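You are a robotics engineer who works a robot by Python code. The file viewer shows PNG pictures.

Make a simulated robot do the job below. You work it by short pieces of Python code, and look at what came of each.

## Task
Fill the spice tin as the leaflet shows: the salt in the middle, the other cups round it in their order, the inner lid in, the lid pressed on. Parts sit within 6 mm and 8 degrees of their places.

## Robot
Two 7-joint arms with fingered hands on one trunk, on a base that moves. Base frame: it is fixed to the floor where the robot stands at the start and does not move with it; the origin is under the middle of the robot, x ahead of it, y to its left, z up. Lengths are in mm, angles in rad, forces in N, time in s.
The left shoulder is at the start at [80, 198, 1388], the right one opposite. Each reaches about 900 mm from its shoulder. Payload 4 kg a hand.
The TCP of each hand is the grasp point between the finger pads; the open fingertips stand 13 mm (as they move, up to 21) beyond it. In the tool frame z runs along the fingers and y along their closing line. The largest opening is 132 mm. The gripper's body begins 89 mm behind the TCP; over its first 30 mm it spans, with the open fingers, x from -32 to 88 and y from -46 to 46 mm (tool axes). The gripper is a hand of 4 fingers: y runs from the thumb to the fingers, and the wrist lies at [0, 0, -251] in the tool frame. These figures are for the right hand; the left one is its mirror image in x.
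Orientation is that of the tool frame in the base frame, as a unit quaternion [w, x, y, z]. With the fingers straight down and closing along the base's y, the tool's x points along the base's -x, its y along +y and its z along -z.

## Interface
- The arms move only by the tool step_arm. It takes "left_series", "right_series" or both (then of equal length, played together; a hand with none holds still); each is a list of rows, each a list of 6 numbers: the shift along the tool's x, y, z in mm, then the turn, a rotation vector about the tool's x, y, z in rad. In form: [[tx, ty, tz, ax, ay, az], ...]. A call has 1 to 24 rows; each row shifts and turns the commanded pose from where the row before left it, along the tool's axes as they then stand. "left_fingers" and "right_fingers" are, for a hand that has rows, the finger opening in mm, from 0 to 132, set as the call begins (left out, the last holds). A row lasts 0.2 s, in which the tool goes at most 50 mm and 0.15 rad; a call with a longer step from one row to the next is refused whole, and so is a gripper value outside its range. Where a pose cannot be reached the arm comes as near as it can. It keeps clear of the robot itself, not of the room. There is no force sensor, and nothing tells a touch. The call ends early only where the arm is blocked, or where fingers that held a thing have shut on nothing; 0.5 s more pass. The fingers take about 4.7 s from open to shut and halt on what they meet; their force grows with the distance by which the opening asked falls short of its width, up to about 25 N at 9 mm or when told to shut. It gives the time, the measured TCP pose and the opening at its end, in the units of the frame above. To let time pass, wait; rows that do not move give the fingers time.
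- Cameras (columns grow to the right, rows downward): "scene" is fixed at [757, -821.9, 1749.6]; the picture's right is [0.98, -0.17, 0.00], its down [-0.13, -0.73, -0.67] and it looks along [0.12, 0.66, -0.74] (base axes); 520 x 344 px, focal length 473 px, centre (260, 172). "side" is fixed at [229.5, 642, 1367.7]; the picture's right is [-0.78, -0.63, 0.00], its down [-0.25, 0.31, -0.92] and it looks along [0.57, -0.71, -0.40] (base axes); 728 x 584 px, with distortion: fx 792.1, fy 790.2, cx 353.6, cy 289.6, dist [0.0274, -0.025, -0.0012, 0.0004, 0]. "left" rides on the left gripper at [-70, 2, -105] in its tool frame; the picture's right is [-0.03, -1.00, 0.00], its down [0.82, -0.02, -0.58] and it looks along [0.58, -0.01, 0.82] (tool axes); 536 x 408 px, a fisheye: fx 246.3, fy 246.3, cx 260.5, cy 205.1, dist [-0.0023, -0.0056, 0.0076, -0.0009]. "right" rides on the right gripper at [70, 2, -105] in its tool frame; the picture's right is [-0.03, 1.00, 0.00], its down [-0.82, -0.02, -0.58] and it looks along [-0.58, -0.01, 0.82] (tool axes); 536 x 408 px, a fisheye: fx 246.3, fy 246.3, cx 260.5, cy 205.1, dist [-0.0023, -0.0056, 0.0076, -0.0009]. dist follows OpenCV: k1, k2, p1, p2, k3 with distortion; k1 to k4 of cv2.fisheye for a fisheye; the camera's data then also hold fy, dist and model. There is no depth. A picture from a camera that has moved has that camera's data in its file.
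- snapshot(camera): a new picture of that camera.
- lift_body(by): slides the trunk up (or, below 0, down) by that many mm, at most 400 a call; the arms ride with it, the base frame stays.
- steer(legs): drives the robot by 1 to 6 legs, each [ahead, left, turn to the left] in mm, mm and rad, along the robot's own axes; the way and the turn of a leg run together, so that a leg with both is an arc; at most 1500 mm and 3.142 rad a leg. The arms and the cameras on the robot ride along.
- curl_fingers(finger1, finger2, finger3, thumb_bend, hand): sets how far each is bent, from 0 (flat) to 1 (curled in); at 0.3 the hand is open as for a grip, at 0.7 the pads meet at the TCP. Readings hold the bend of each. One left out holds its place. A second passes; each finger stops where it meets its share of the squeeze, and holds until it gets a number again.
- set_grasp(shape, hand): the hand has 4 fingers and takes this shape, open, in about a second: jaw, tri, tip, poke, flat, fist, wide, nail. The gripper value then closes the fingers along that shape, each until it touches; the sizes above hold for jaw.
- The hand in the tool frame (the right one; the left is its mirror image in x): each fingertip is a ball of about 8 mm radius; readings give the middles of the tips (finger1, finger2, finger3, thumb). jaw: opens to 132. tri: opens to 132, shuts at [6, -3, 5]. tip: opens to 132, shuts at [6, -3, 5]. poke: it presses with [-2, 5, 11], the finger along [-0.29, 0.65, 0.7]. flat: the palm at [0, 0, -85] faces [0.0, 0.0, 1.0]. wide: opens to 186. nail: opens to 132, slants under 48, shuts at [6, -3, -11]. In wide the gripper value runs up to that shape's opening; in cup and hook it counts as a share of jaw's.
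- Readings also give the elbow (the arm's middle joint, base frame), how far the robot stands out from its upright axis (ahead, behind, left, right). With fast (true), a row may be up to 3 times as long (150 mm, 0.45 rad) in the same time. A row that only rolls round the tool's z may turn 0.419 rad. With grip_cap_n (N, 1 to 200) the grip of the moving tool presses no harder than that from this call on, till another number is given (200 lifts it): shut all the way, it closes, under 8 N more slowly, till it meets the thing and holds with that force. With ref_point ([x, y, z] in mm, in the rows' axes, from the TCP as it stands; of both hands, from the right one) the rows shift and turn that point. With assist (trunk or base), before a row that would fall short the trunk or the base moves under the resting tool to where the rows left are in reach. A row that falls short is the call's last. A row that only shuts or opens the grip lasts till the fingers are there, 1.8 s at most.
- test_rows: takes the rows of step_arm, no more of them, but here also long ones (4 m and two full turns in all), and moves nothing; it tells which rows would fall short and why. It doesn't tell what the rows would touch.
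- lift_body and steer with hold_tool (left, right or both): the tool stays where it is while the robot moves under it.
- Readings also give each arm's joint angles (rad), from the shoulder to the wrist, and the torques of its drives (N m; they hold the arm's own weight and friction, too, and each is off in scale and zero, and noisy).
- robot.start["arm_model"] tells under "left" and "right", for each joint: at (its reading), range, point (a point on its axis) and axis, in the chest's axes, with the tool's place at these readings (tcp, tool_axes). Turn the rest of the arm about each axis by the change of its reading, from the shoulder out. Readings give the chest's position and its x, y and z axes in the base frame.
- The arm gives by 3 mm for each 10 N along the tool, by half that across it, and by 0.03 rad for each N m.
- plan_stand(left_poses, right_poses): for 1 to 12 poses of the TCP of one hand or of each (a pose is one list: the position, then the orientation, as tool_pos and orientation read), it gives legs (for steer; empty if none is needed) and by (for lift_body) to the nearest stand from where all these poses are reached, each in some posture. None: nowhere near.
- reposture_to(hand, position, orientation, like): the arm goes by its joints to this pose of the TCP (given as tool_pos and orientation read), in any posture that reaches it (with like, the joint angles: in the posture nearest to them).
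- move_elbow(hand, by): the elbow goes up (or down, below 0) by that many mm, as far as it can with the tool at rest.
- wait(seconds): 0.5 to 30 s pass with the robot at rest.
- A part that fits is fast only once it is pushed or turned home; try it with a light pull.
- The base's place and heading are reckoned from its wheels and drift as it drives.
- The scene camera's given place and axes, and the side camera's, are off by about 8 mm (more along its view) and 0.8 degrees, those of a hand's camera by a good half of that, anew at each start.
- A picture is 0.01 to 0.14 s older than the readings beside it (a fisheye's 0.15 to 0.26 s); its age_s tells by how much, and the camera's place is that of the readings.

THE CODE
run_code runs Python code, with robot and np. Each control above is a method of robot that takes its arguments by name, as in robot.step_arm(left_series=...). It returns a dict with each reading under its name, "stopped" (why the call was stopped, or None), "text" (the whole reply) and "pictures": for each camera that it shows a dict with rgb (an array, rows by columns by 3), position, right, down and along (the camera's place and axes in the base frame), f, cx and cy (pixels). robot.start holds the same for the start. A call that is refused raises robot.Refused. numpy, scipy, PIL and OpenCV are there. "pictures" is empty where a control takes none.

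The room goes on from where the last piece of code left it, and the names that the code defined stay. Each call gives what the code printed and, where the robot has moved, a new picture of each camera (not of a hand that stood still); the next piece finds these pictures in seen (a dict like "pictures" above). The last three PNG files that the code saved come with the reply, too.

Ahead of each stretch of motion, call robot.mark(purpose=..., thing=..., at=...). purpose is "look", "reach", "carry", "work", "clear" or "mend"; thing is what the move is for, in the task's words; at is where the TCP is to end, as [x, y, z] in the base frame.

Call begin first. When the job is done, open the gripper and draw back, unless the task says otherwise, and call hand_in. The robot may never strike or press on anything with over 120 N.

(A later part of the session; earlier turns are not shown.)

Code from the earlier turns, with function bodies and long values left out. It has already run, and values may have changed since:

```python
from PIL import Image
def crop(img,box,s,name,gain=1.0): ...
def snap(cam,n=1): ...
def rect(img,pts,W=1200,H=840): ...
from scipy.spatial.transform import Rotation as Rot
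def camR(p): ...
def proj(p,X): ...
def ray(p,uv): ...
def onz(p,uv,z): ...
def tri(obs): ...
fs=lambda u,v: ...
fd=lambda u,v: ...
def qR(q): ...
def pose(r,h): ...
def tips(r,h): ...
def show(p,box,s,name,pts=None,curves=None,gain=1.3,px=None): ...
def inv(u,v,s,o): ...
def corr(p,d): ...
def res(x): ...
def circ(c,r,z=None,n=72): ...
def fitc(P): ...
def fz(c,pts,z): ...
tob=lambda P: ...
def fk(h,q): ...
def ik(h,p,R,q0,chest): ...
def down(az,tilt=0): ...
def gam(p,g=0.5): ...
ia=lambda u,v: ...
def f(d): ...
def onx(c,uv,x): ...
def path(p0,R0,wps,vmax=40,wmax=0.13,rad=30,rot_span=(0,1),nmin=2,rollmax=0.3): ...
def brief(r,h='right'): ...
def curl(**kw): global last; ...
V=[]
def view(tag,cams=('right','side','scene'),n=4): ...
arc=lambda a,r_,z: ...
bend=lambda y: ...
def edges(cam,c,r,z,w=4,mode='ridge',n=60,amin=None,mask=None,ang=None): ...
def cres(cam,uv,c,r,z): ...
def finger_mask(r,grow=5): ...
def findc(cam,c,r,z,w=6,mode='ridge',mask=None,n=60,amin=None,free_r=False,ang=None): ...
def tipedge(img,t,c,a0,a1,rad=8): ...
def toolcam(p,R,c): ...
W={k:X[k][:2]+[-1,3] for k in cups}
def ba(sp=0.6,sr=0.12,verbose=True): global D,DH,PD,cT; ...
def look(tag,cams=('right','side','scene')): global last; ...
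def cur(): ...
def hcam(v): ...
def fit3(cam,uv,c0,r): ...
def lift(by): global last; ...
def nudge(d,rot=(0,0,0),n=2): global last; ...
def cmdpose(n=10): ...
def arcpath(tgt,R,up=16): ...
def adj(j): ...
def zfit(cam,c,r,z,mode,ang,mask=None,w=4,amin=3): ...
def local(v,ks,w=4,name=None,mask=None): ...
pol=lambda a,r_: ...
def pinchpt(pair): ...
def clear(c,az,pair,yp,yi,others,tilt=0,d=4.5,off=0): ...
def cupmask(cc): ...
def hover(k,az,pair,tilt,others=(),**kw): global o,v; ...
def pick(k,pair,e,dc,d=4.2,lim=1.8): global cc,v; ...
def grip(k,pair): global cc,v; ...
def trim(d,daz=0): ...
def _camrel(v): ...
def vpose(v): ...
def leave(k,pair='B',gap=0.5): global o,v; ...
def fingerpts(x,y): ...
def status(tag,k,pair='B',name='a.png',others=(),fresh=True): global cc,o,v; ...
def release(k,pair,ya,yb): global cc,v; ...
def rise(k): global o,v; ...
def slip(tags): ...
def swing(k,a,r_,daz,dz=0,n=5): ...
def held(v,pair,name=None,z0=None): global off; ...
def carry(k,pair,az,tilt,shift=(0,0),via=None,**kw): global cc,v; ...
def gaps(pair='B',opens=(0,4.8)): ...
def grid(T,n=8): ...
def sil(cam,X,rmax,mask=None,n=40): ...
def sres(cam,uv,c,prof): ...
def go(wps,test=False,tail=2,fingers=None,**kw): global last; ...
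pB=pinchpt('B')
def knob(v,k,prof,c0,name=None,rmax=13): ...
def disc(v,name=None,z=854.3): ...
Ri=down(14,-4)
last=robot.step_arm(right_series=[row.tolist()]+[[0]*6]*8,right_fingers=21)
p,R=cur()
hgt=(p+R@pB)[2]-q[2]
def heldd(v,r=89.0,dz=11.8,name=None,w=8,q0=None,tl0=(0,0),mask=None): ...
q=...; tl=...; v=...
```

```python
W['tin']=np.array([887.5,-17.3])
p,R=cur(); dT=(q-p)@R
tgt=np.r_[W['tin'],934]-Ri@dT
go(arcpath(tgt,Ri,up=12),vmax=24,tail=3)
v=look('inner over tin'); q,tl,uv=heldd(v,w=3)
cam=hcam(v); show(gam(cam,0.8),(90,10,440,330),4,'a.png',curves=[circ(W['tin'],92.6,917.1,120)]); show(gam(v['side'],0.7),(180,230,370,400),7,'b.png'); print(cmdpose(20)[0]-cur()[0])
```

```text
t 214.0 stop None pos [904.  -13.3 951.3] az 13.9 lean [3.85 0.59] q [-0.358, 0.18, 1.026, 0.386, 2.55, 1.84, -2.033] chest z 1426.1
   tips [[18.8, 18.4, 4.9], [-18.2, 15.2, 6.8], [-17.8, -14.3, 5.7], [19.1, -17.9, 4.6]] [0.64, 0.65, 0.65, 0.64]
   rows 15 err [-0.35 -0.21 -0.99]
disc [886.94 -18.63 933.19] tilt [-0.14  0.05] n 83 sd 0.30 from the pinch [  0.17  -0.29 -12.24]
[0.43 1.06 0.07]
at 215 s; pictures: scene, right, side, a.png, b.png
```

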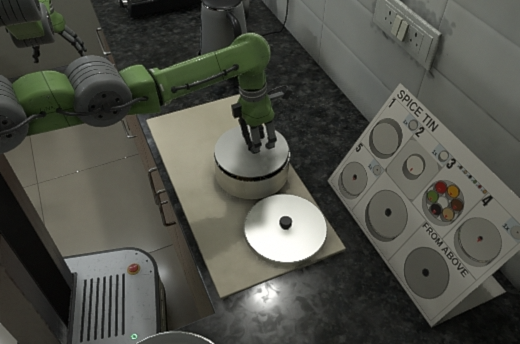

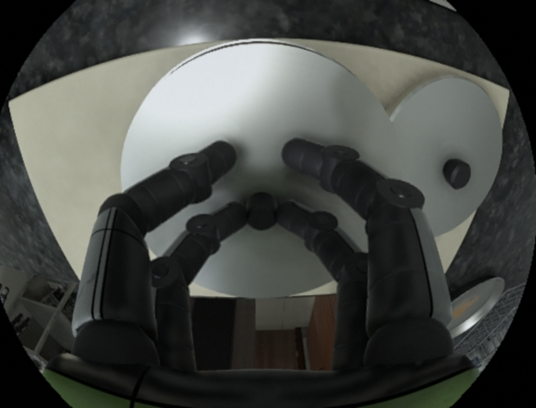

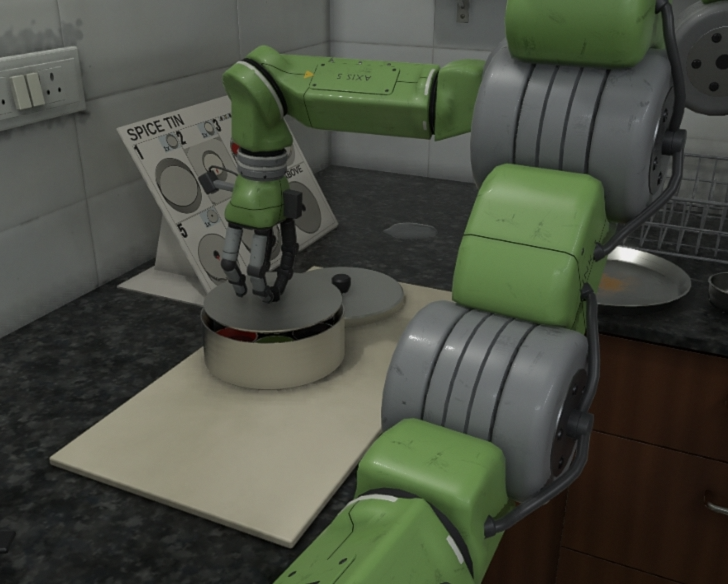

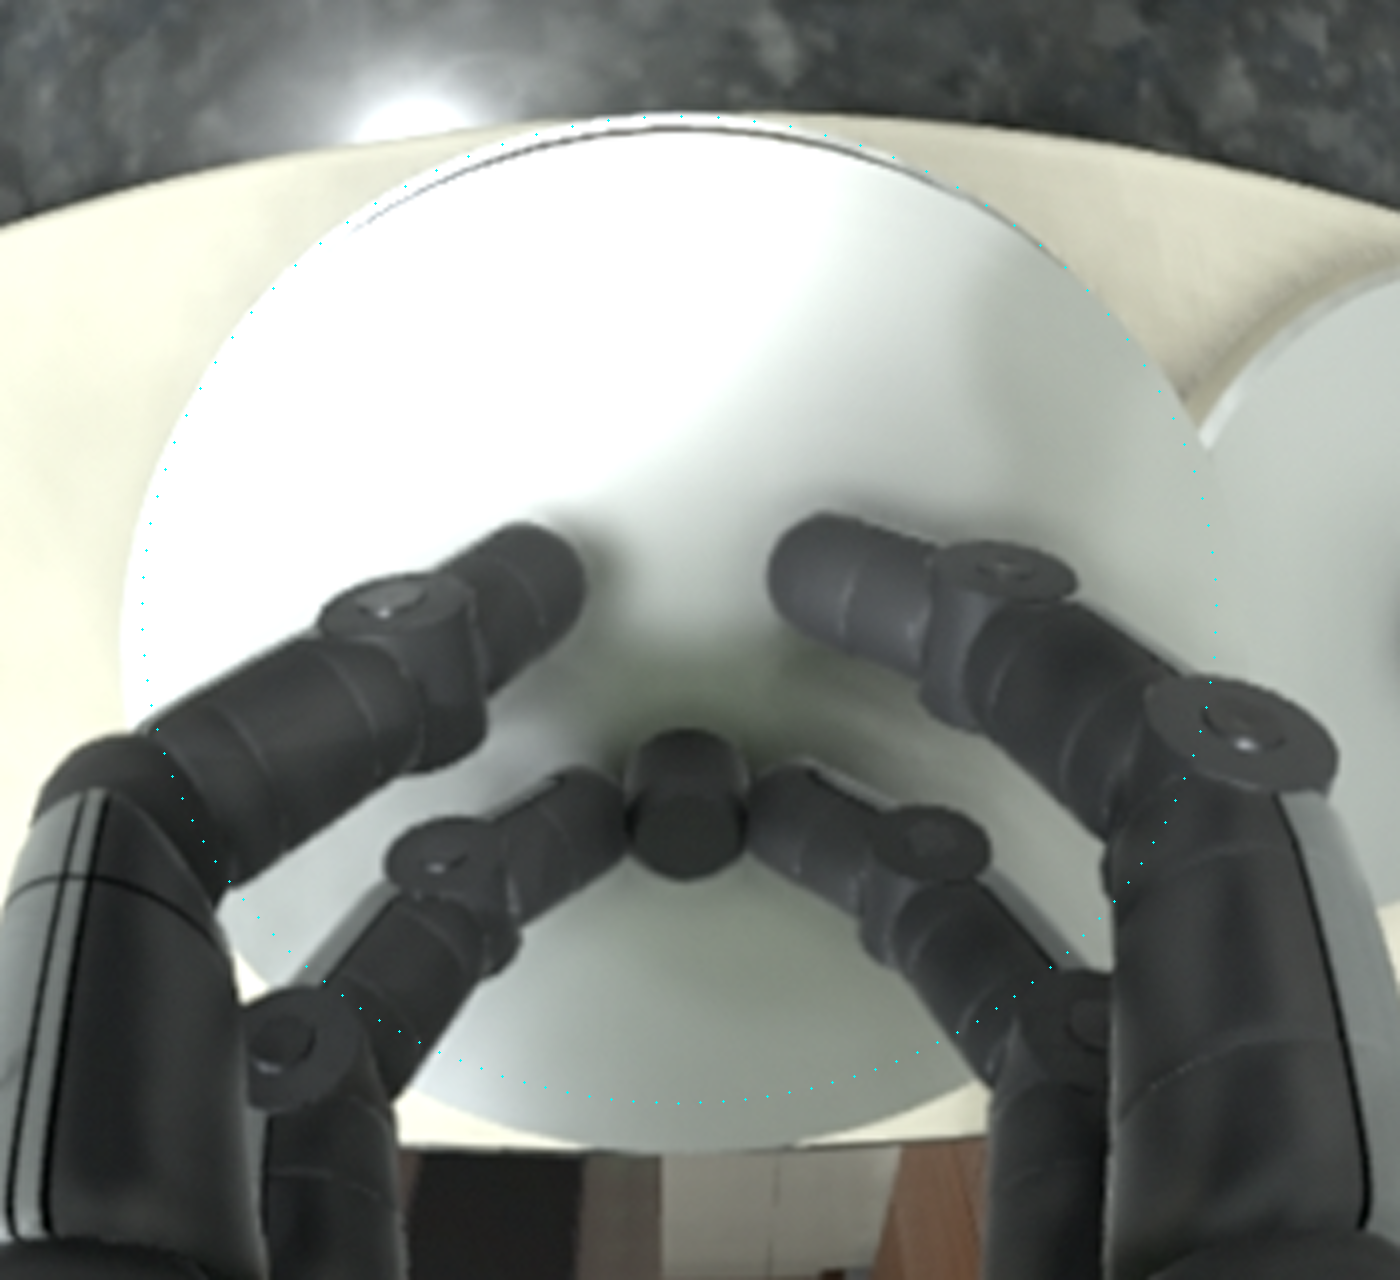

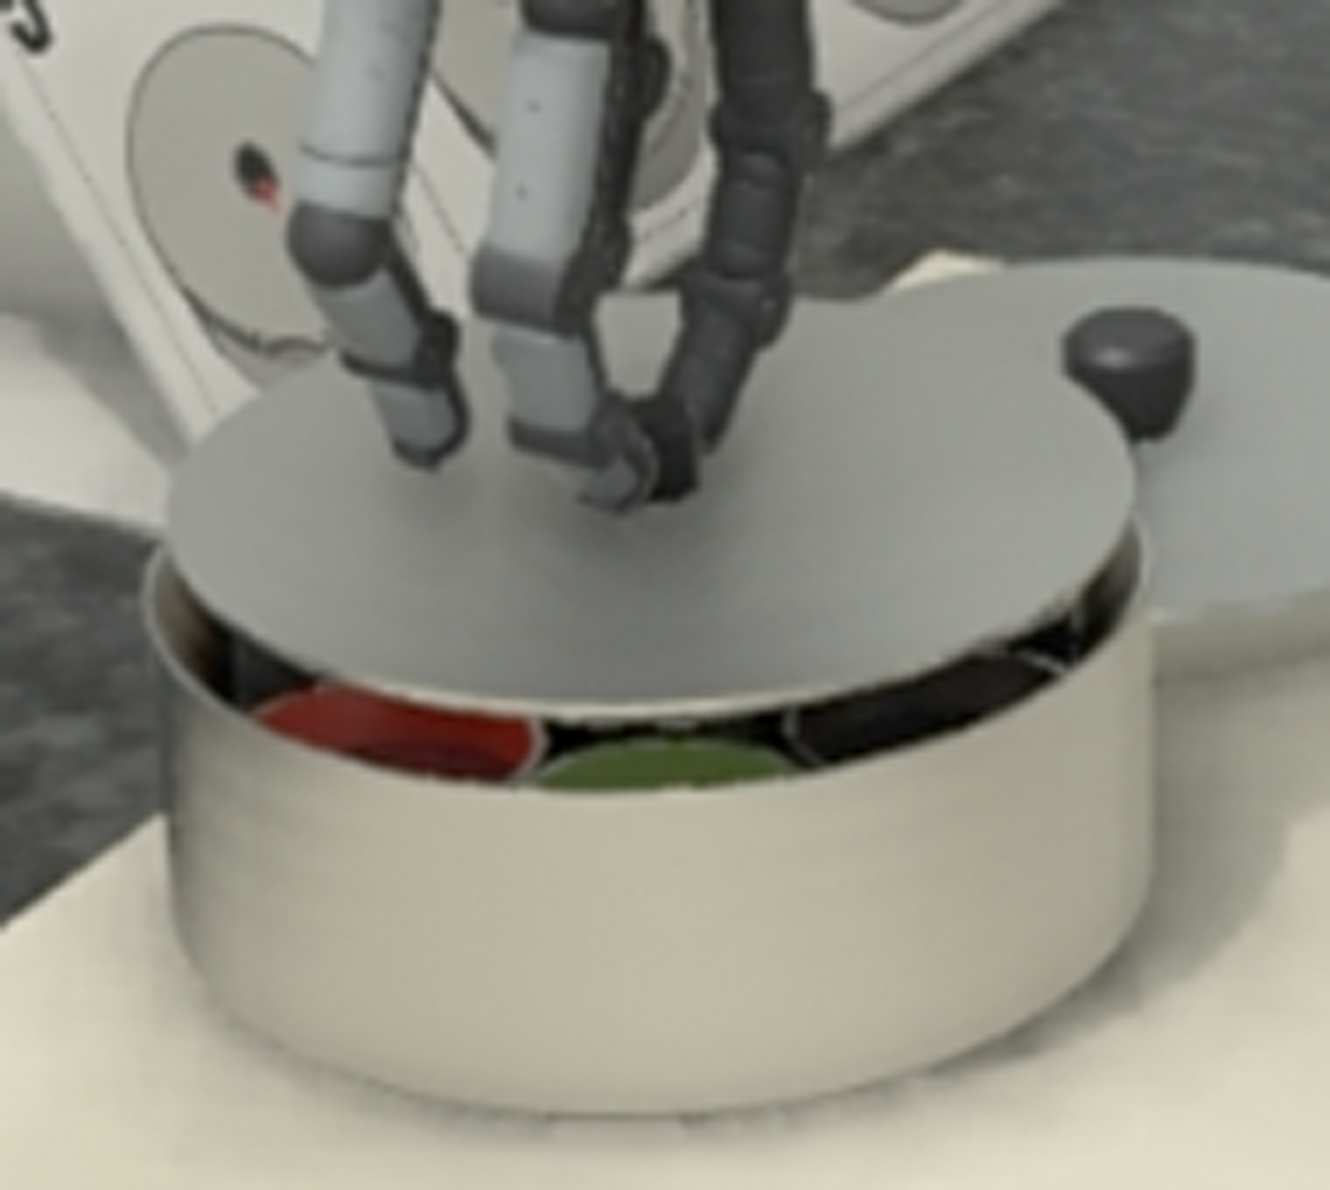

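```python
lift(-10.5)
v=look('inner at rim'); p,R=cur(); q=p+R@dT; print('disc by hand',q, cmdpose(20)[0]-p)
cam=hcam(v); show(gam(cam,0.8),(90,10,440,330),4,'a.png',curves=[circ(W['tin'],92.6,917.1,120)]); show(gam(v['side'],0.7),(180,250,370,370),8,'b.png'); show(v['scene'],(205,118,300,205),12,'c.png');
```

```text
t 215.4 stop None pos [905.4 -14.7 940.7] az 13.9 lean [3.85 0.59] q [-0.36, 0.18, 1.035, 0.367, 2.557, 1.826, -2.026] chest z 1415.8
   tips [[18.8, 18.4, 4.9], [-18.2, 15.2, 6.8], [-17.8, -14.3, 5.7], [19.1, -17.9, 4.6]] [0.64, 0.65, 0.65, 0.64]
   lifted [  1.5  -1.4 -10.6] in 0.9 [-826.0, 14.0]
disc by hand [887.37 -18.88 923.39] [-0.17  0.73 -0.81]
at 216 s; pictures: scene, right, left, side, a.png, b.png, c.png
```

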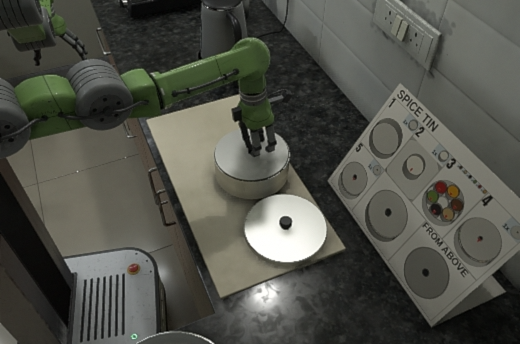

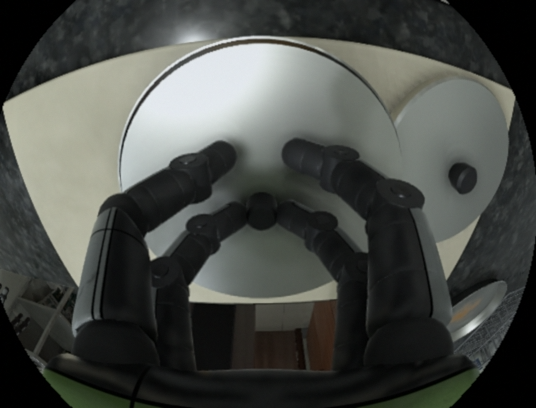

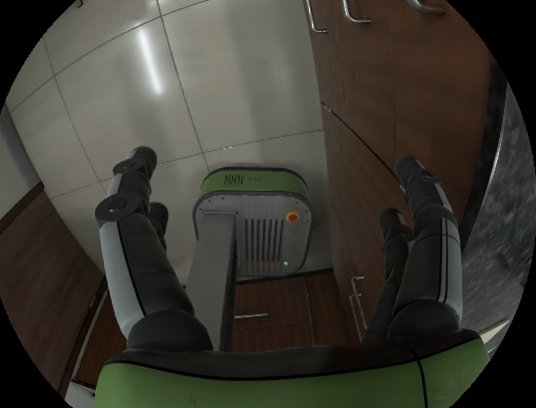

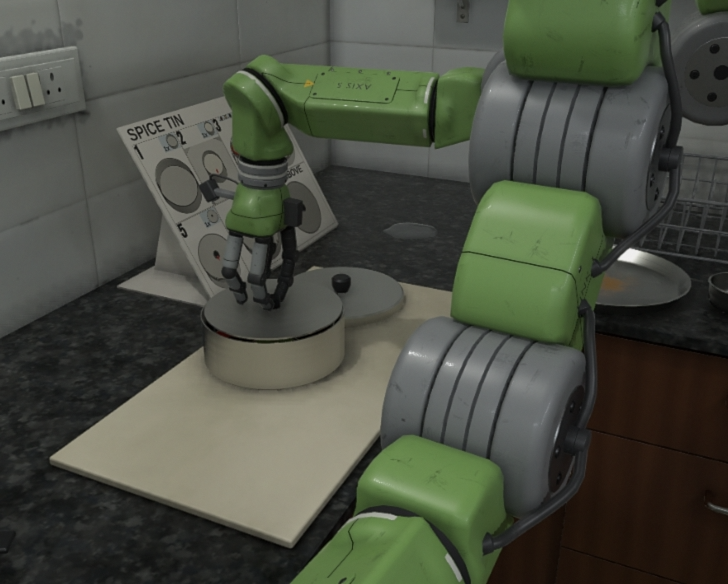

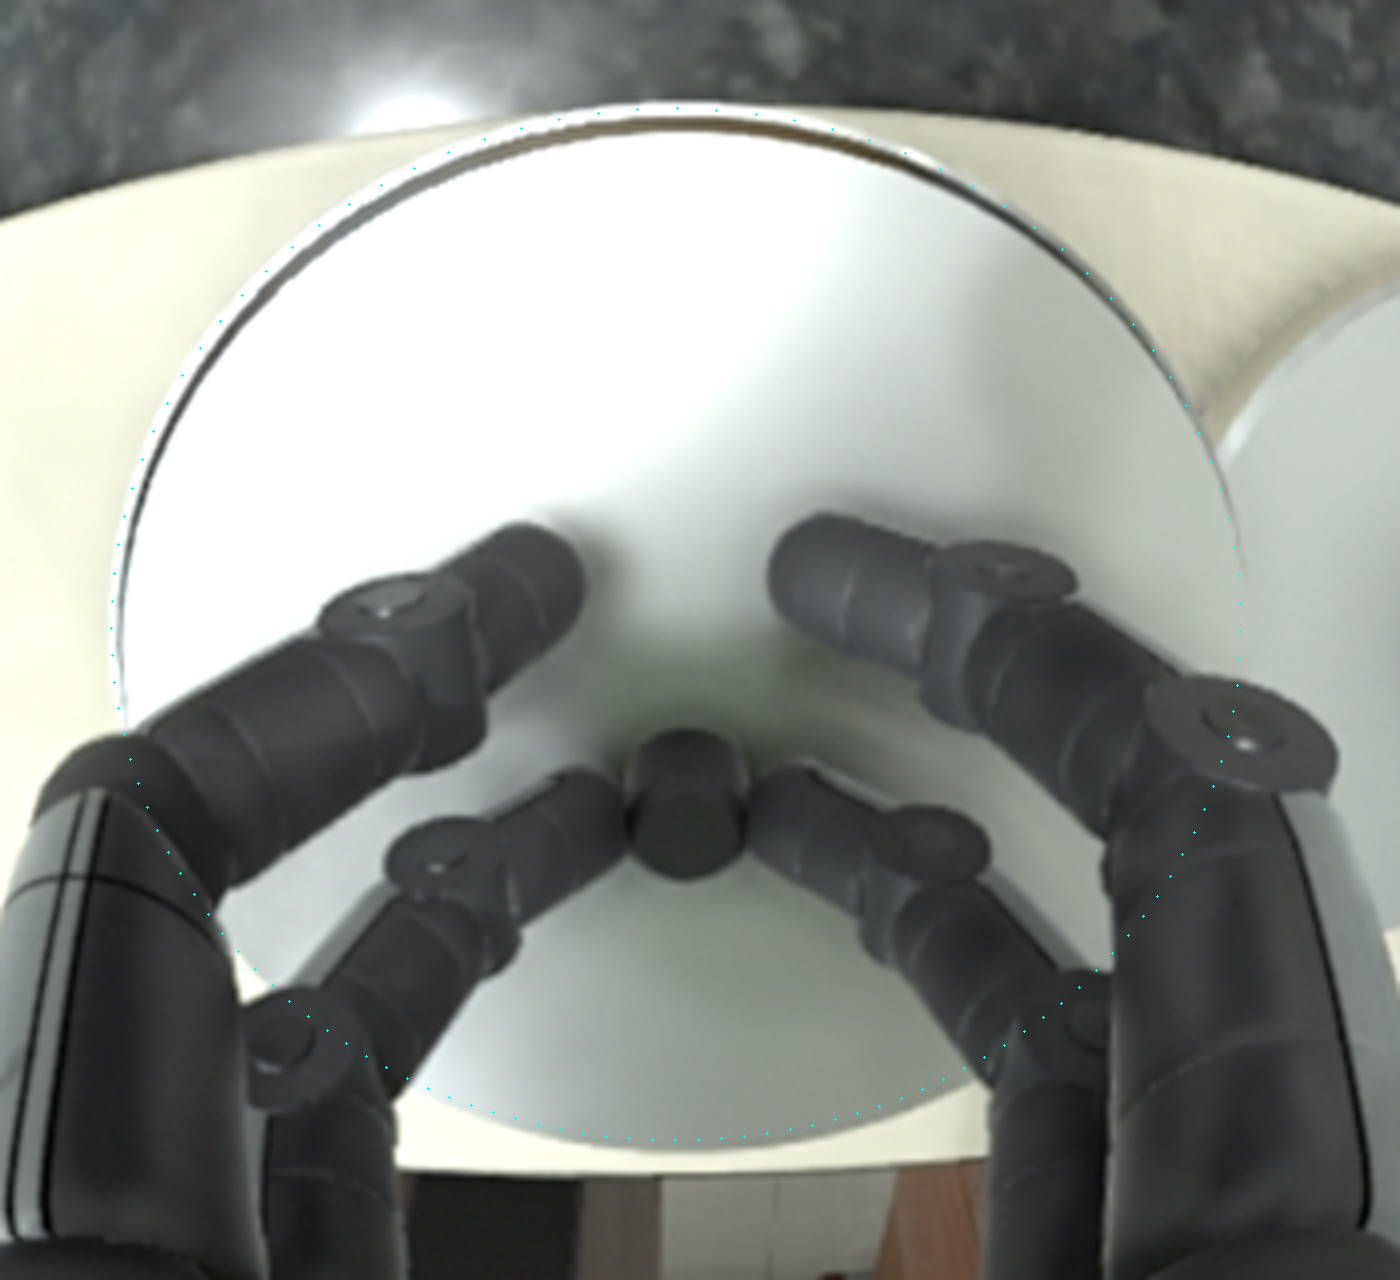

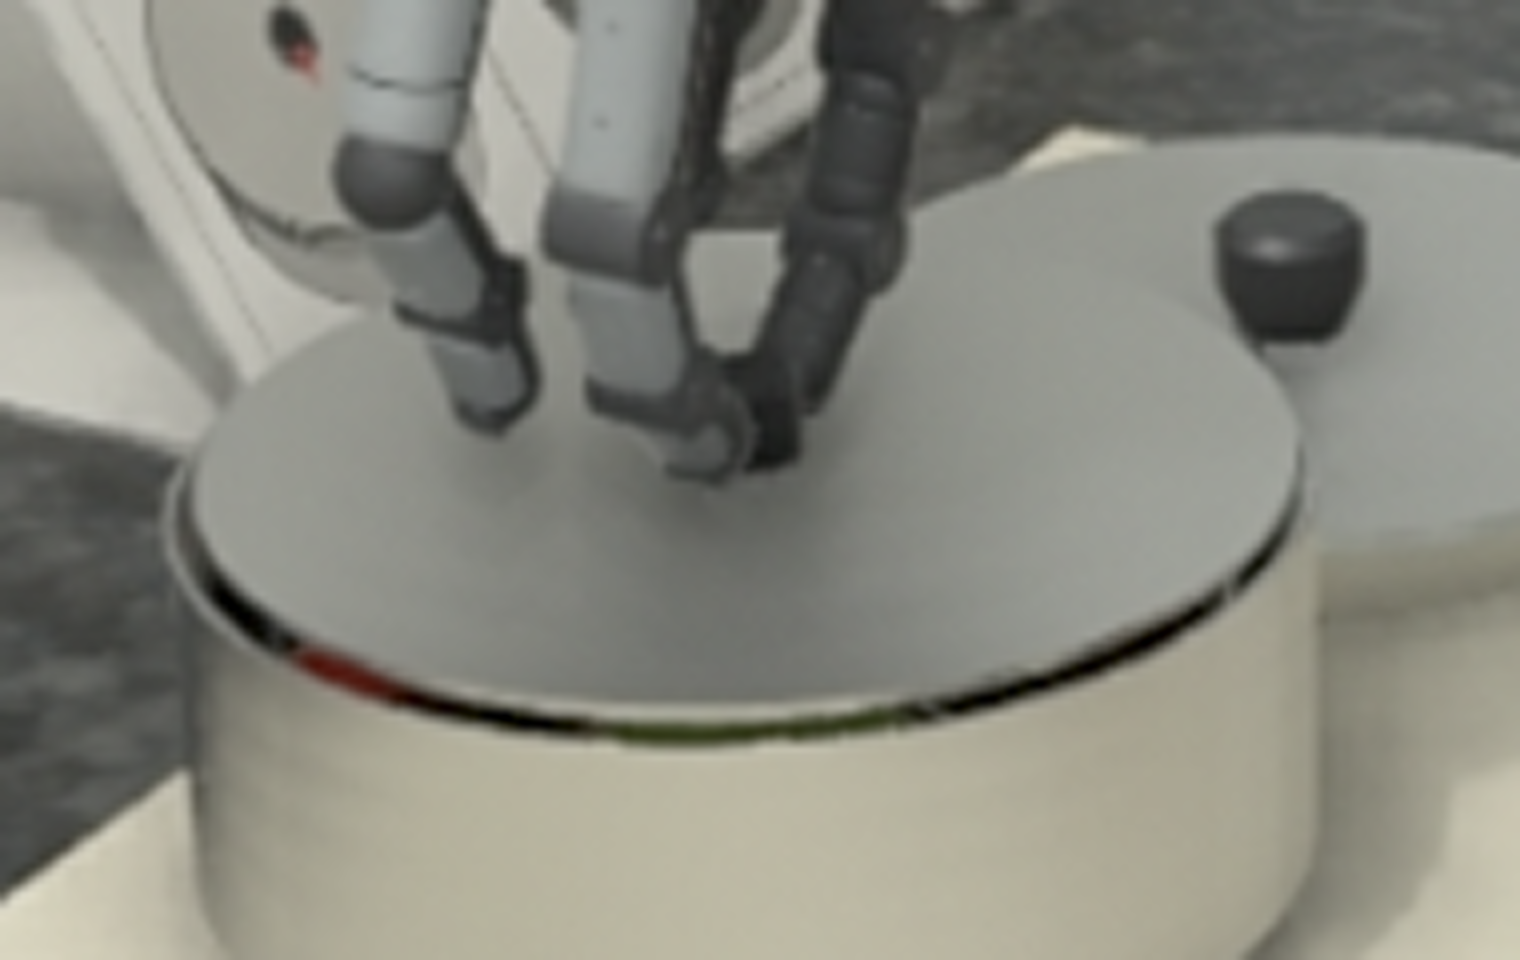

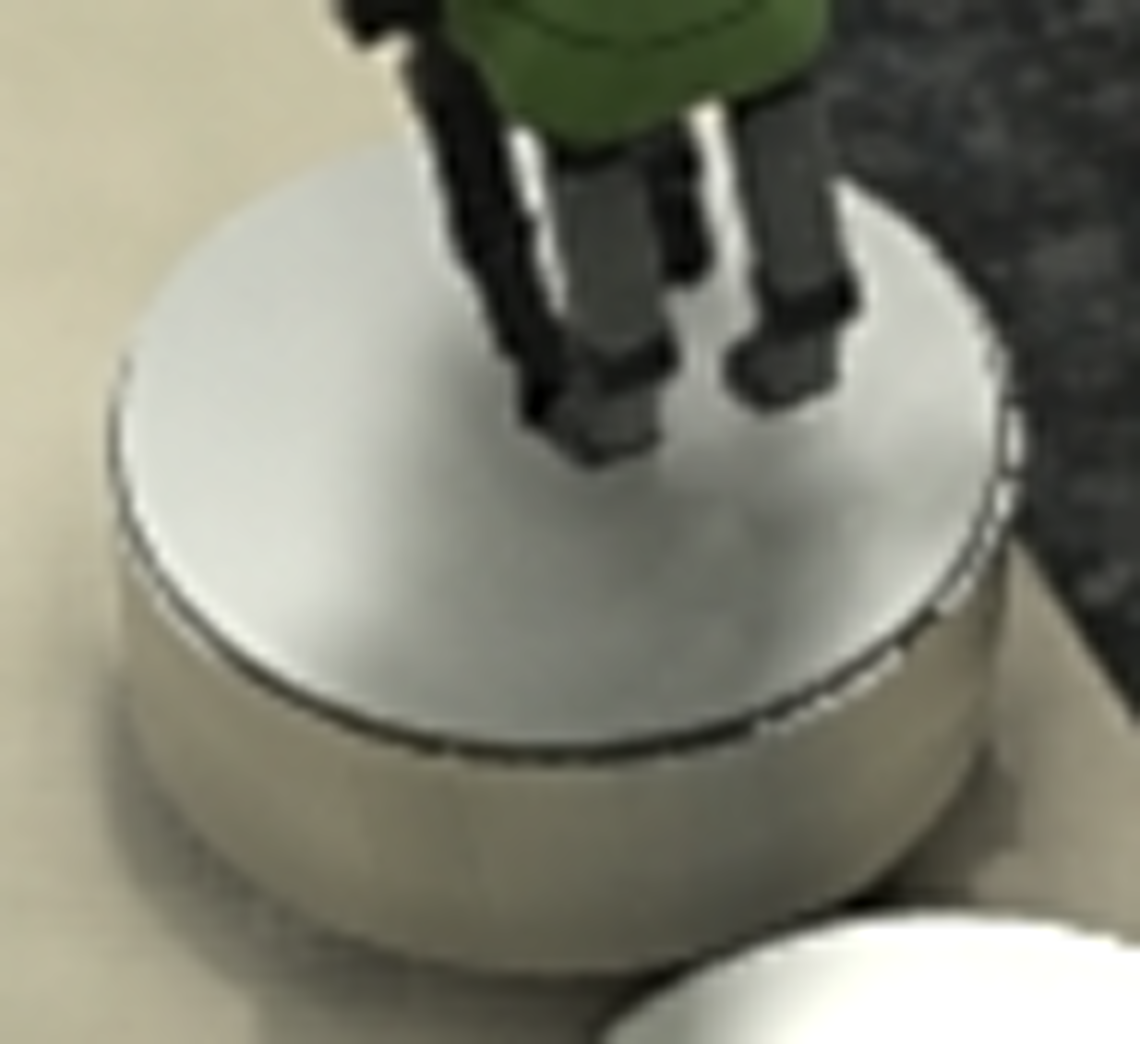

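```python
def gapfit(v,name=None):
    cam=hcam(v); p,R=vpose(v); q=p+R@dT; m=finger_mask(v['r'],4)
    ot=findc(cam,W['tin'],91.7,917.1,w=2,mode='up',mask=m,n=80,ang=(14-62,14+70),amin=10,free_r=False)
    od=findc(cam,q,89.0,q[2],w=2,mode='dn',mask=m,n=80,ang=(14-62,14+70),amin=10)
    print('tin',ot['c'],len(ot['uv']),round(ot['rms'],2),'disc',od['c'],len(od['uv']),round(od['rms'],2),'z %.1f'%q[2],'disc-tin',od['c']-ot['c'],'cmd-meas',cmdpose(20)[0]-p)
    if name: show(gam(cam,0.8),(90,10,440,330),4,name,px=list(ot['uv'])+list(od['uv']))
    return od['c']-ot['c']
e=gapfit(v)
d=-e-0.6*(cmdpose(30)[0]-cur()[0])[:2]; print(d)
nudge(np.r_[d,0],n=1)
v=look('inner at rim 2'); e=gapfit(v,'a.png')
```

```text
tin [887.72 -17.85] 64 0.25 disc [887.47 -19.08] 77 0.21 z 923.4 disc-tin [-0.25 -1.23] cmd-meas [-0.19  0.83 -0.84]
[0.34 0.76]
t 216.4 stop None pos [905.8 -13.6 941.5] az 13.9 lean [3.85 0.59] q [-0.36, 0.188, 1.026, 0.363, 2.559, 1.824, -2.025] chest z 1415.9
   tips [[18.8, 18.4, 4.9], [-18.2, 15.2, 6.8], [-17.8, -14.3, 5.7], [19.1, -17.9, 4.6]] [0.64, 0.65, 0.65, 0.64]
   nudged [1.3 0.7 0.1] of [0.34 0.76 0.  ]
tin [887.1  -17.69] 49 0.27 disc [887.87 -17.89] 71 0.23 z 922.7 disc-tin [ 0.77 -0.2 ] cmd-meas [-0.38  0.15 -0.12]
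at 217 s; pictures: scene, side, a.png
```

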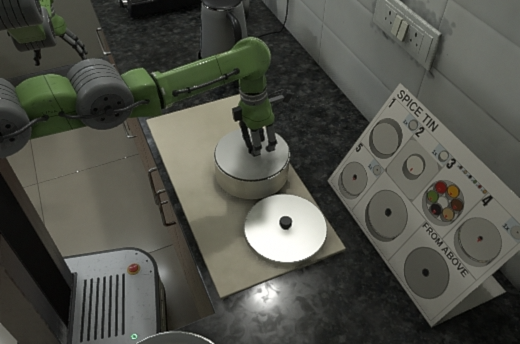

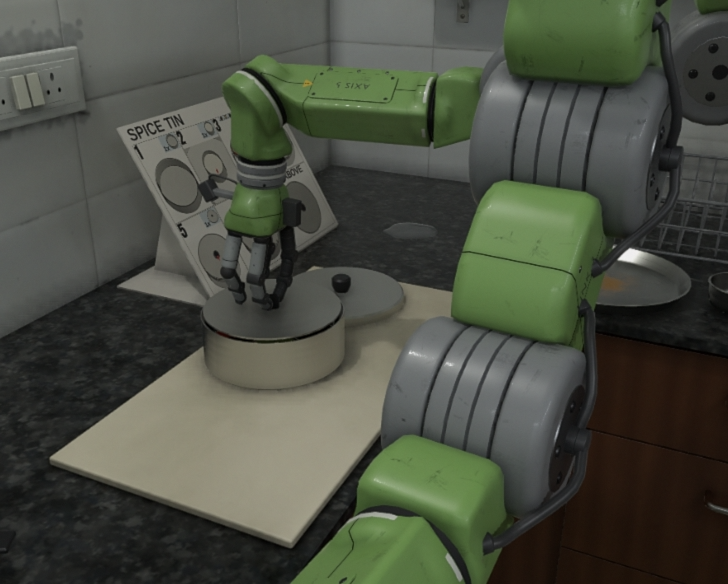

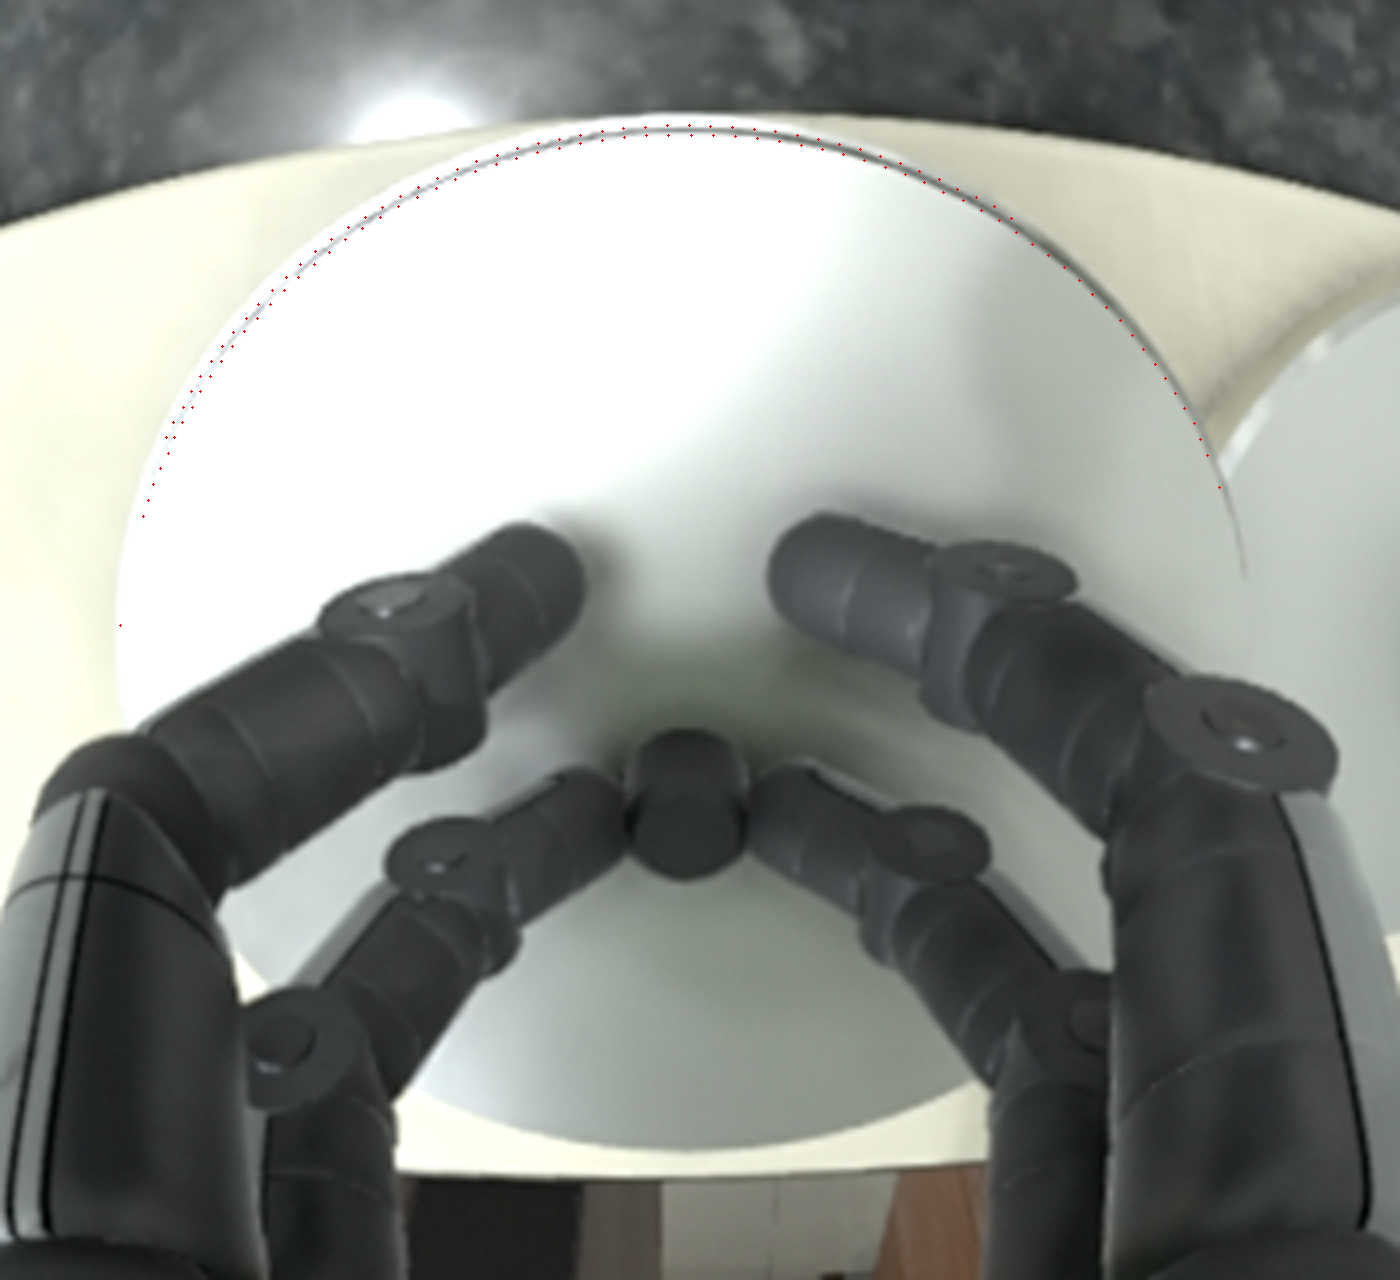

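```python
sd=snap('side',12); sc=snap('scene',12)
a=[show(gam(x,0.7),(194,295,224,335),16,None) for x in (V[-2]['side'],sd)]; b=[show(gam(x,0.7),(322,290,352,330),16,None) for x in (V[-2]['side'],sd)]
Image.fromarray(np.concatenate([np.concatenate([a[i],b[i]],1) for i in range(2)],0)).save('a.png')
a=[show(x,(208,142,228,172),20,None) for x in (V[-2]['scene'],sc)]; b=[show(x,(276,140,296,170),20,None) for x in (V[-2]['scene'],sc)]
Image.fromarray(np.concatenate([np.concatenate([a[i],b[i]],1) for i in range(2)],0)).save('b.png')
for vv in (V[-2],V[-1]): print(vv['right']['rgb'][32:48,255:265].mean((1,2)).round())
```

```text
[ 47.  45.  48. 107. 198. 230. 182.  90.  53.  54.  81. 166. 235. 247. 246. 246.]
[ 51.  50.  49.  48.  46.  52. 121. 216. 235. 176.  96. 161. 237. 249. 248. 248.]
at 217 s; pictures: a.png, b.png
```

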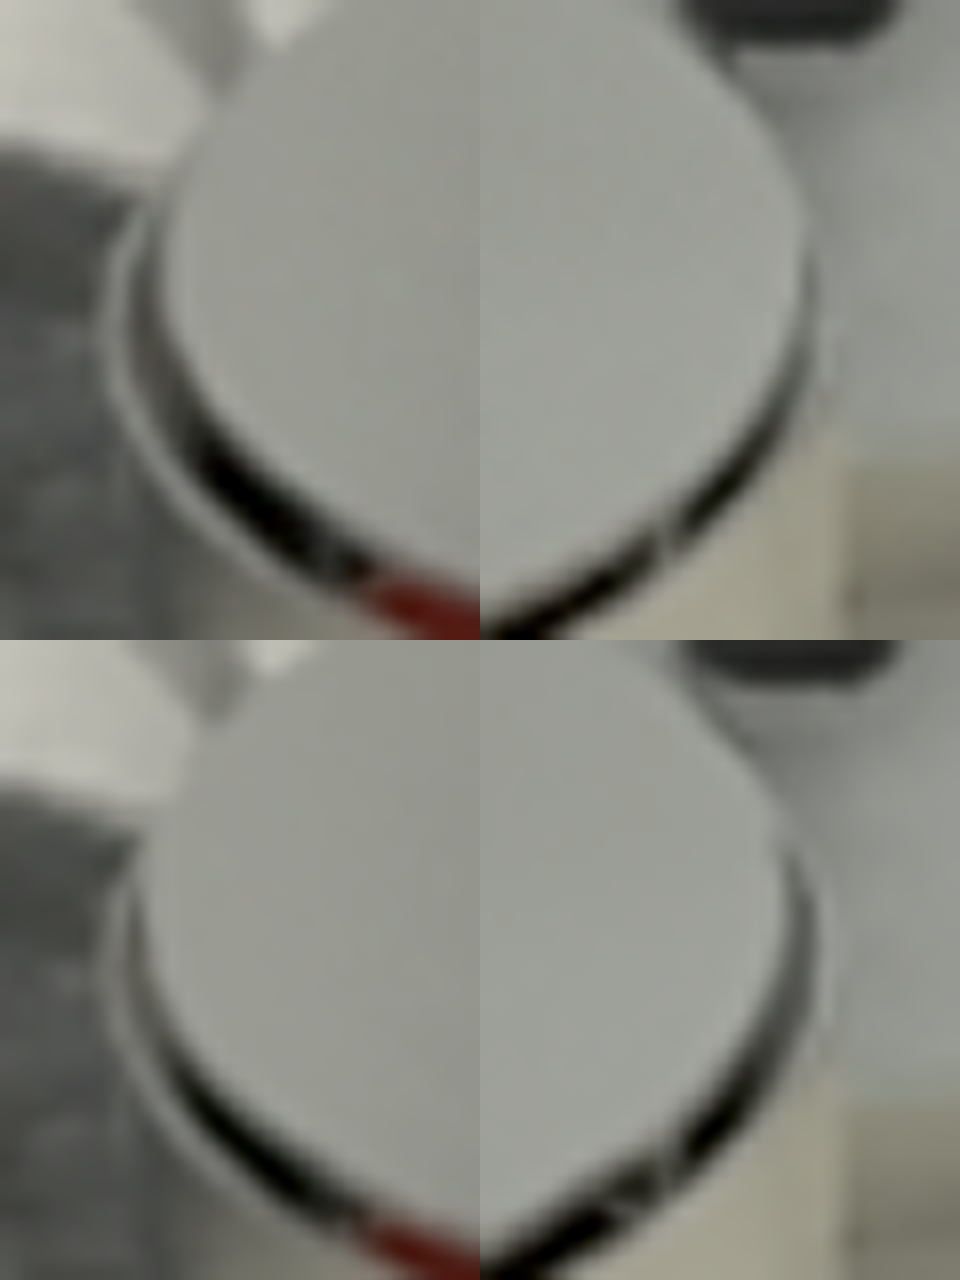

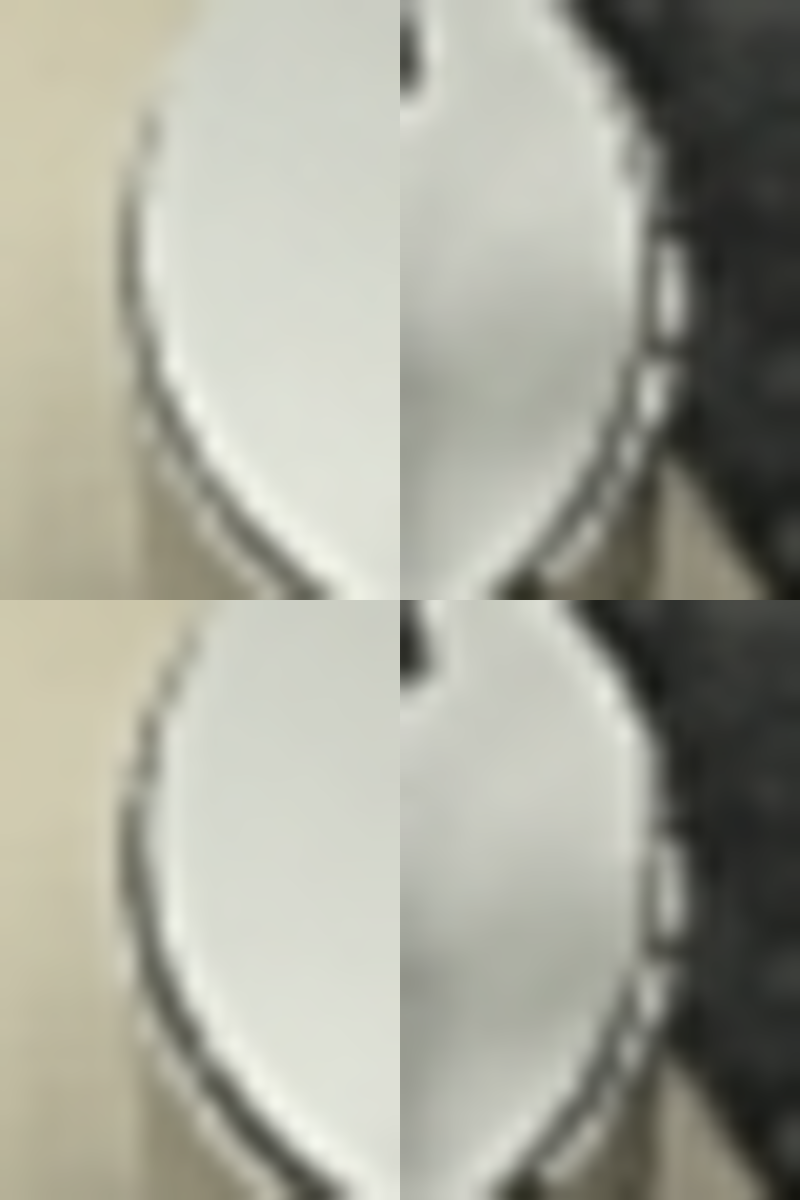

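```python
def hd(tag,name=None,fresh=False):
    global v,q,tl
    v=look(tag) if fresh else view(tag); p,R=cur(); cam=hcam(v); m=finger_mask(v['r'],5); q0=p+R@dT
    od=findc(cam,q0,89.0,q0[2],w=2.5,mode='dn',mask=m,n=180,amin=6); q,tl,sd_=fit3(cam,od['uv'],q0,89.0)
    print('disc',q,'tilt',tl,len(od['uv']),'sd %.2f'%sd_,'in hand moved',q-q0,'torques',last['right_joint torques'],'cmd-meas',cmdpose(20)[0]-p)
    if name: show(gam(cam,0.8),(90,10,440,340),4,name,px=od['uv'],curves=[circ(W['tin'],92.6,917.1,120)])
    return len(od['uv']),np.linalg.norm(q-q0)
lift(-9.5); n_,mv=hd('inner in 1','a.png')
if n_>60 and mv<1.2 and np.linalg.norm(tl)<1.2:
    lift(900.0-q[2]); hd('inner in 2','a.png',True)
show(gam(v['side'],0.7),(180,250,370,370),8,'b.png');
```

```text
t 217.7 stop None pos [906.1 -11.7 932.3] az 13.9 lean [3.85 0.59] q [-0.36, 0.188, 1.026, 0.37, 2.555, 1.829, -2.026] chest z 1407.2
   tips [[18.8, 18.4, 4.9], [-18.2, 15.2, 6.8], [-17.8, -14.3, 5.7], [19.1, -17.9, 4.6]] [0.64, 0.65, 0.65, 0.64]
   lifted [ 0.6  1.9 -9. ] in 0.8 [-816.0, 24.0]
disc [888.57 -16.99 913.88] tilt [-0.05  0.08] 111 sd 0.09 in hand moved [ 0.1  -0.24 -0.  ] torques [-1.09, 15.84, 12.23, 6.08, -0.04, -0.09, 0.02] cmd-meas [-0.42 -0.77 -0.97]
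t 218.6 stop None pos [905.1 -14.7 918. ] az 13.9 lean [3.85 0.59] q [-0.358, 0.185, 1.03, 0.365, 2.557, 1.824, -2.026] chest z 1393.7
   tips [[18.8, 18.4, 4.9], [-18.2, 15.2, 6.8], [-17.8, -14.3, 5.7], [19.1, -17.9, 4.6]] [0.64, 0.65, 0.65, 0.64]
   lifted [ -1.   -3.  -14.3] in 0.9 [-802.0, 38.0]
disc [888.71 -19.03 899.07] tilt [ 0.06 -0.05] 111 sd 0.11 in hand moved [ 0.12 -0.25 -0.27] torques [-1.22, 15.63, 12.68, 6.44, -0.08, 0.01, -0.05] cmd-meas [-0.58  1.35 -0.2 ]
at 219 s; pictures: scene, right, left, side, a.png, b.png
```

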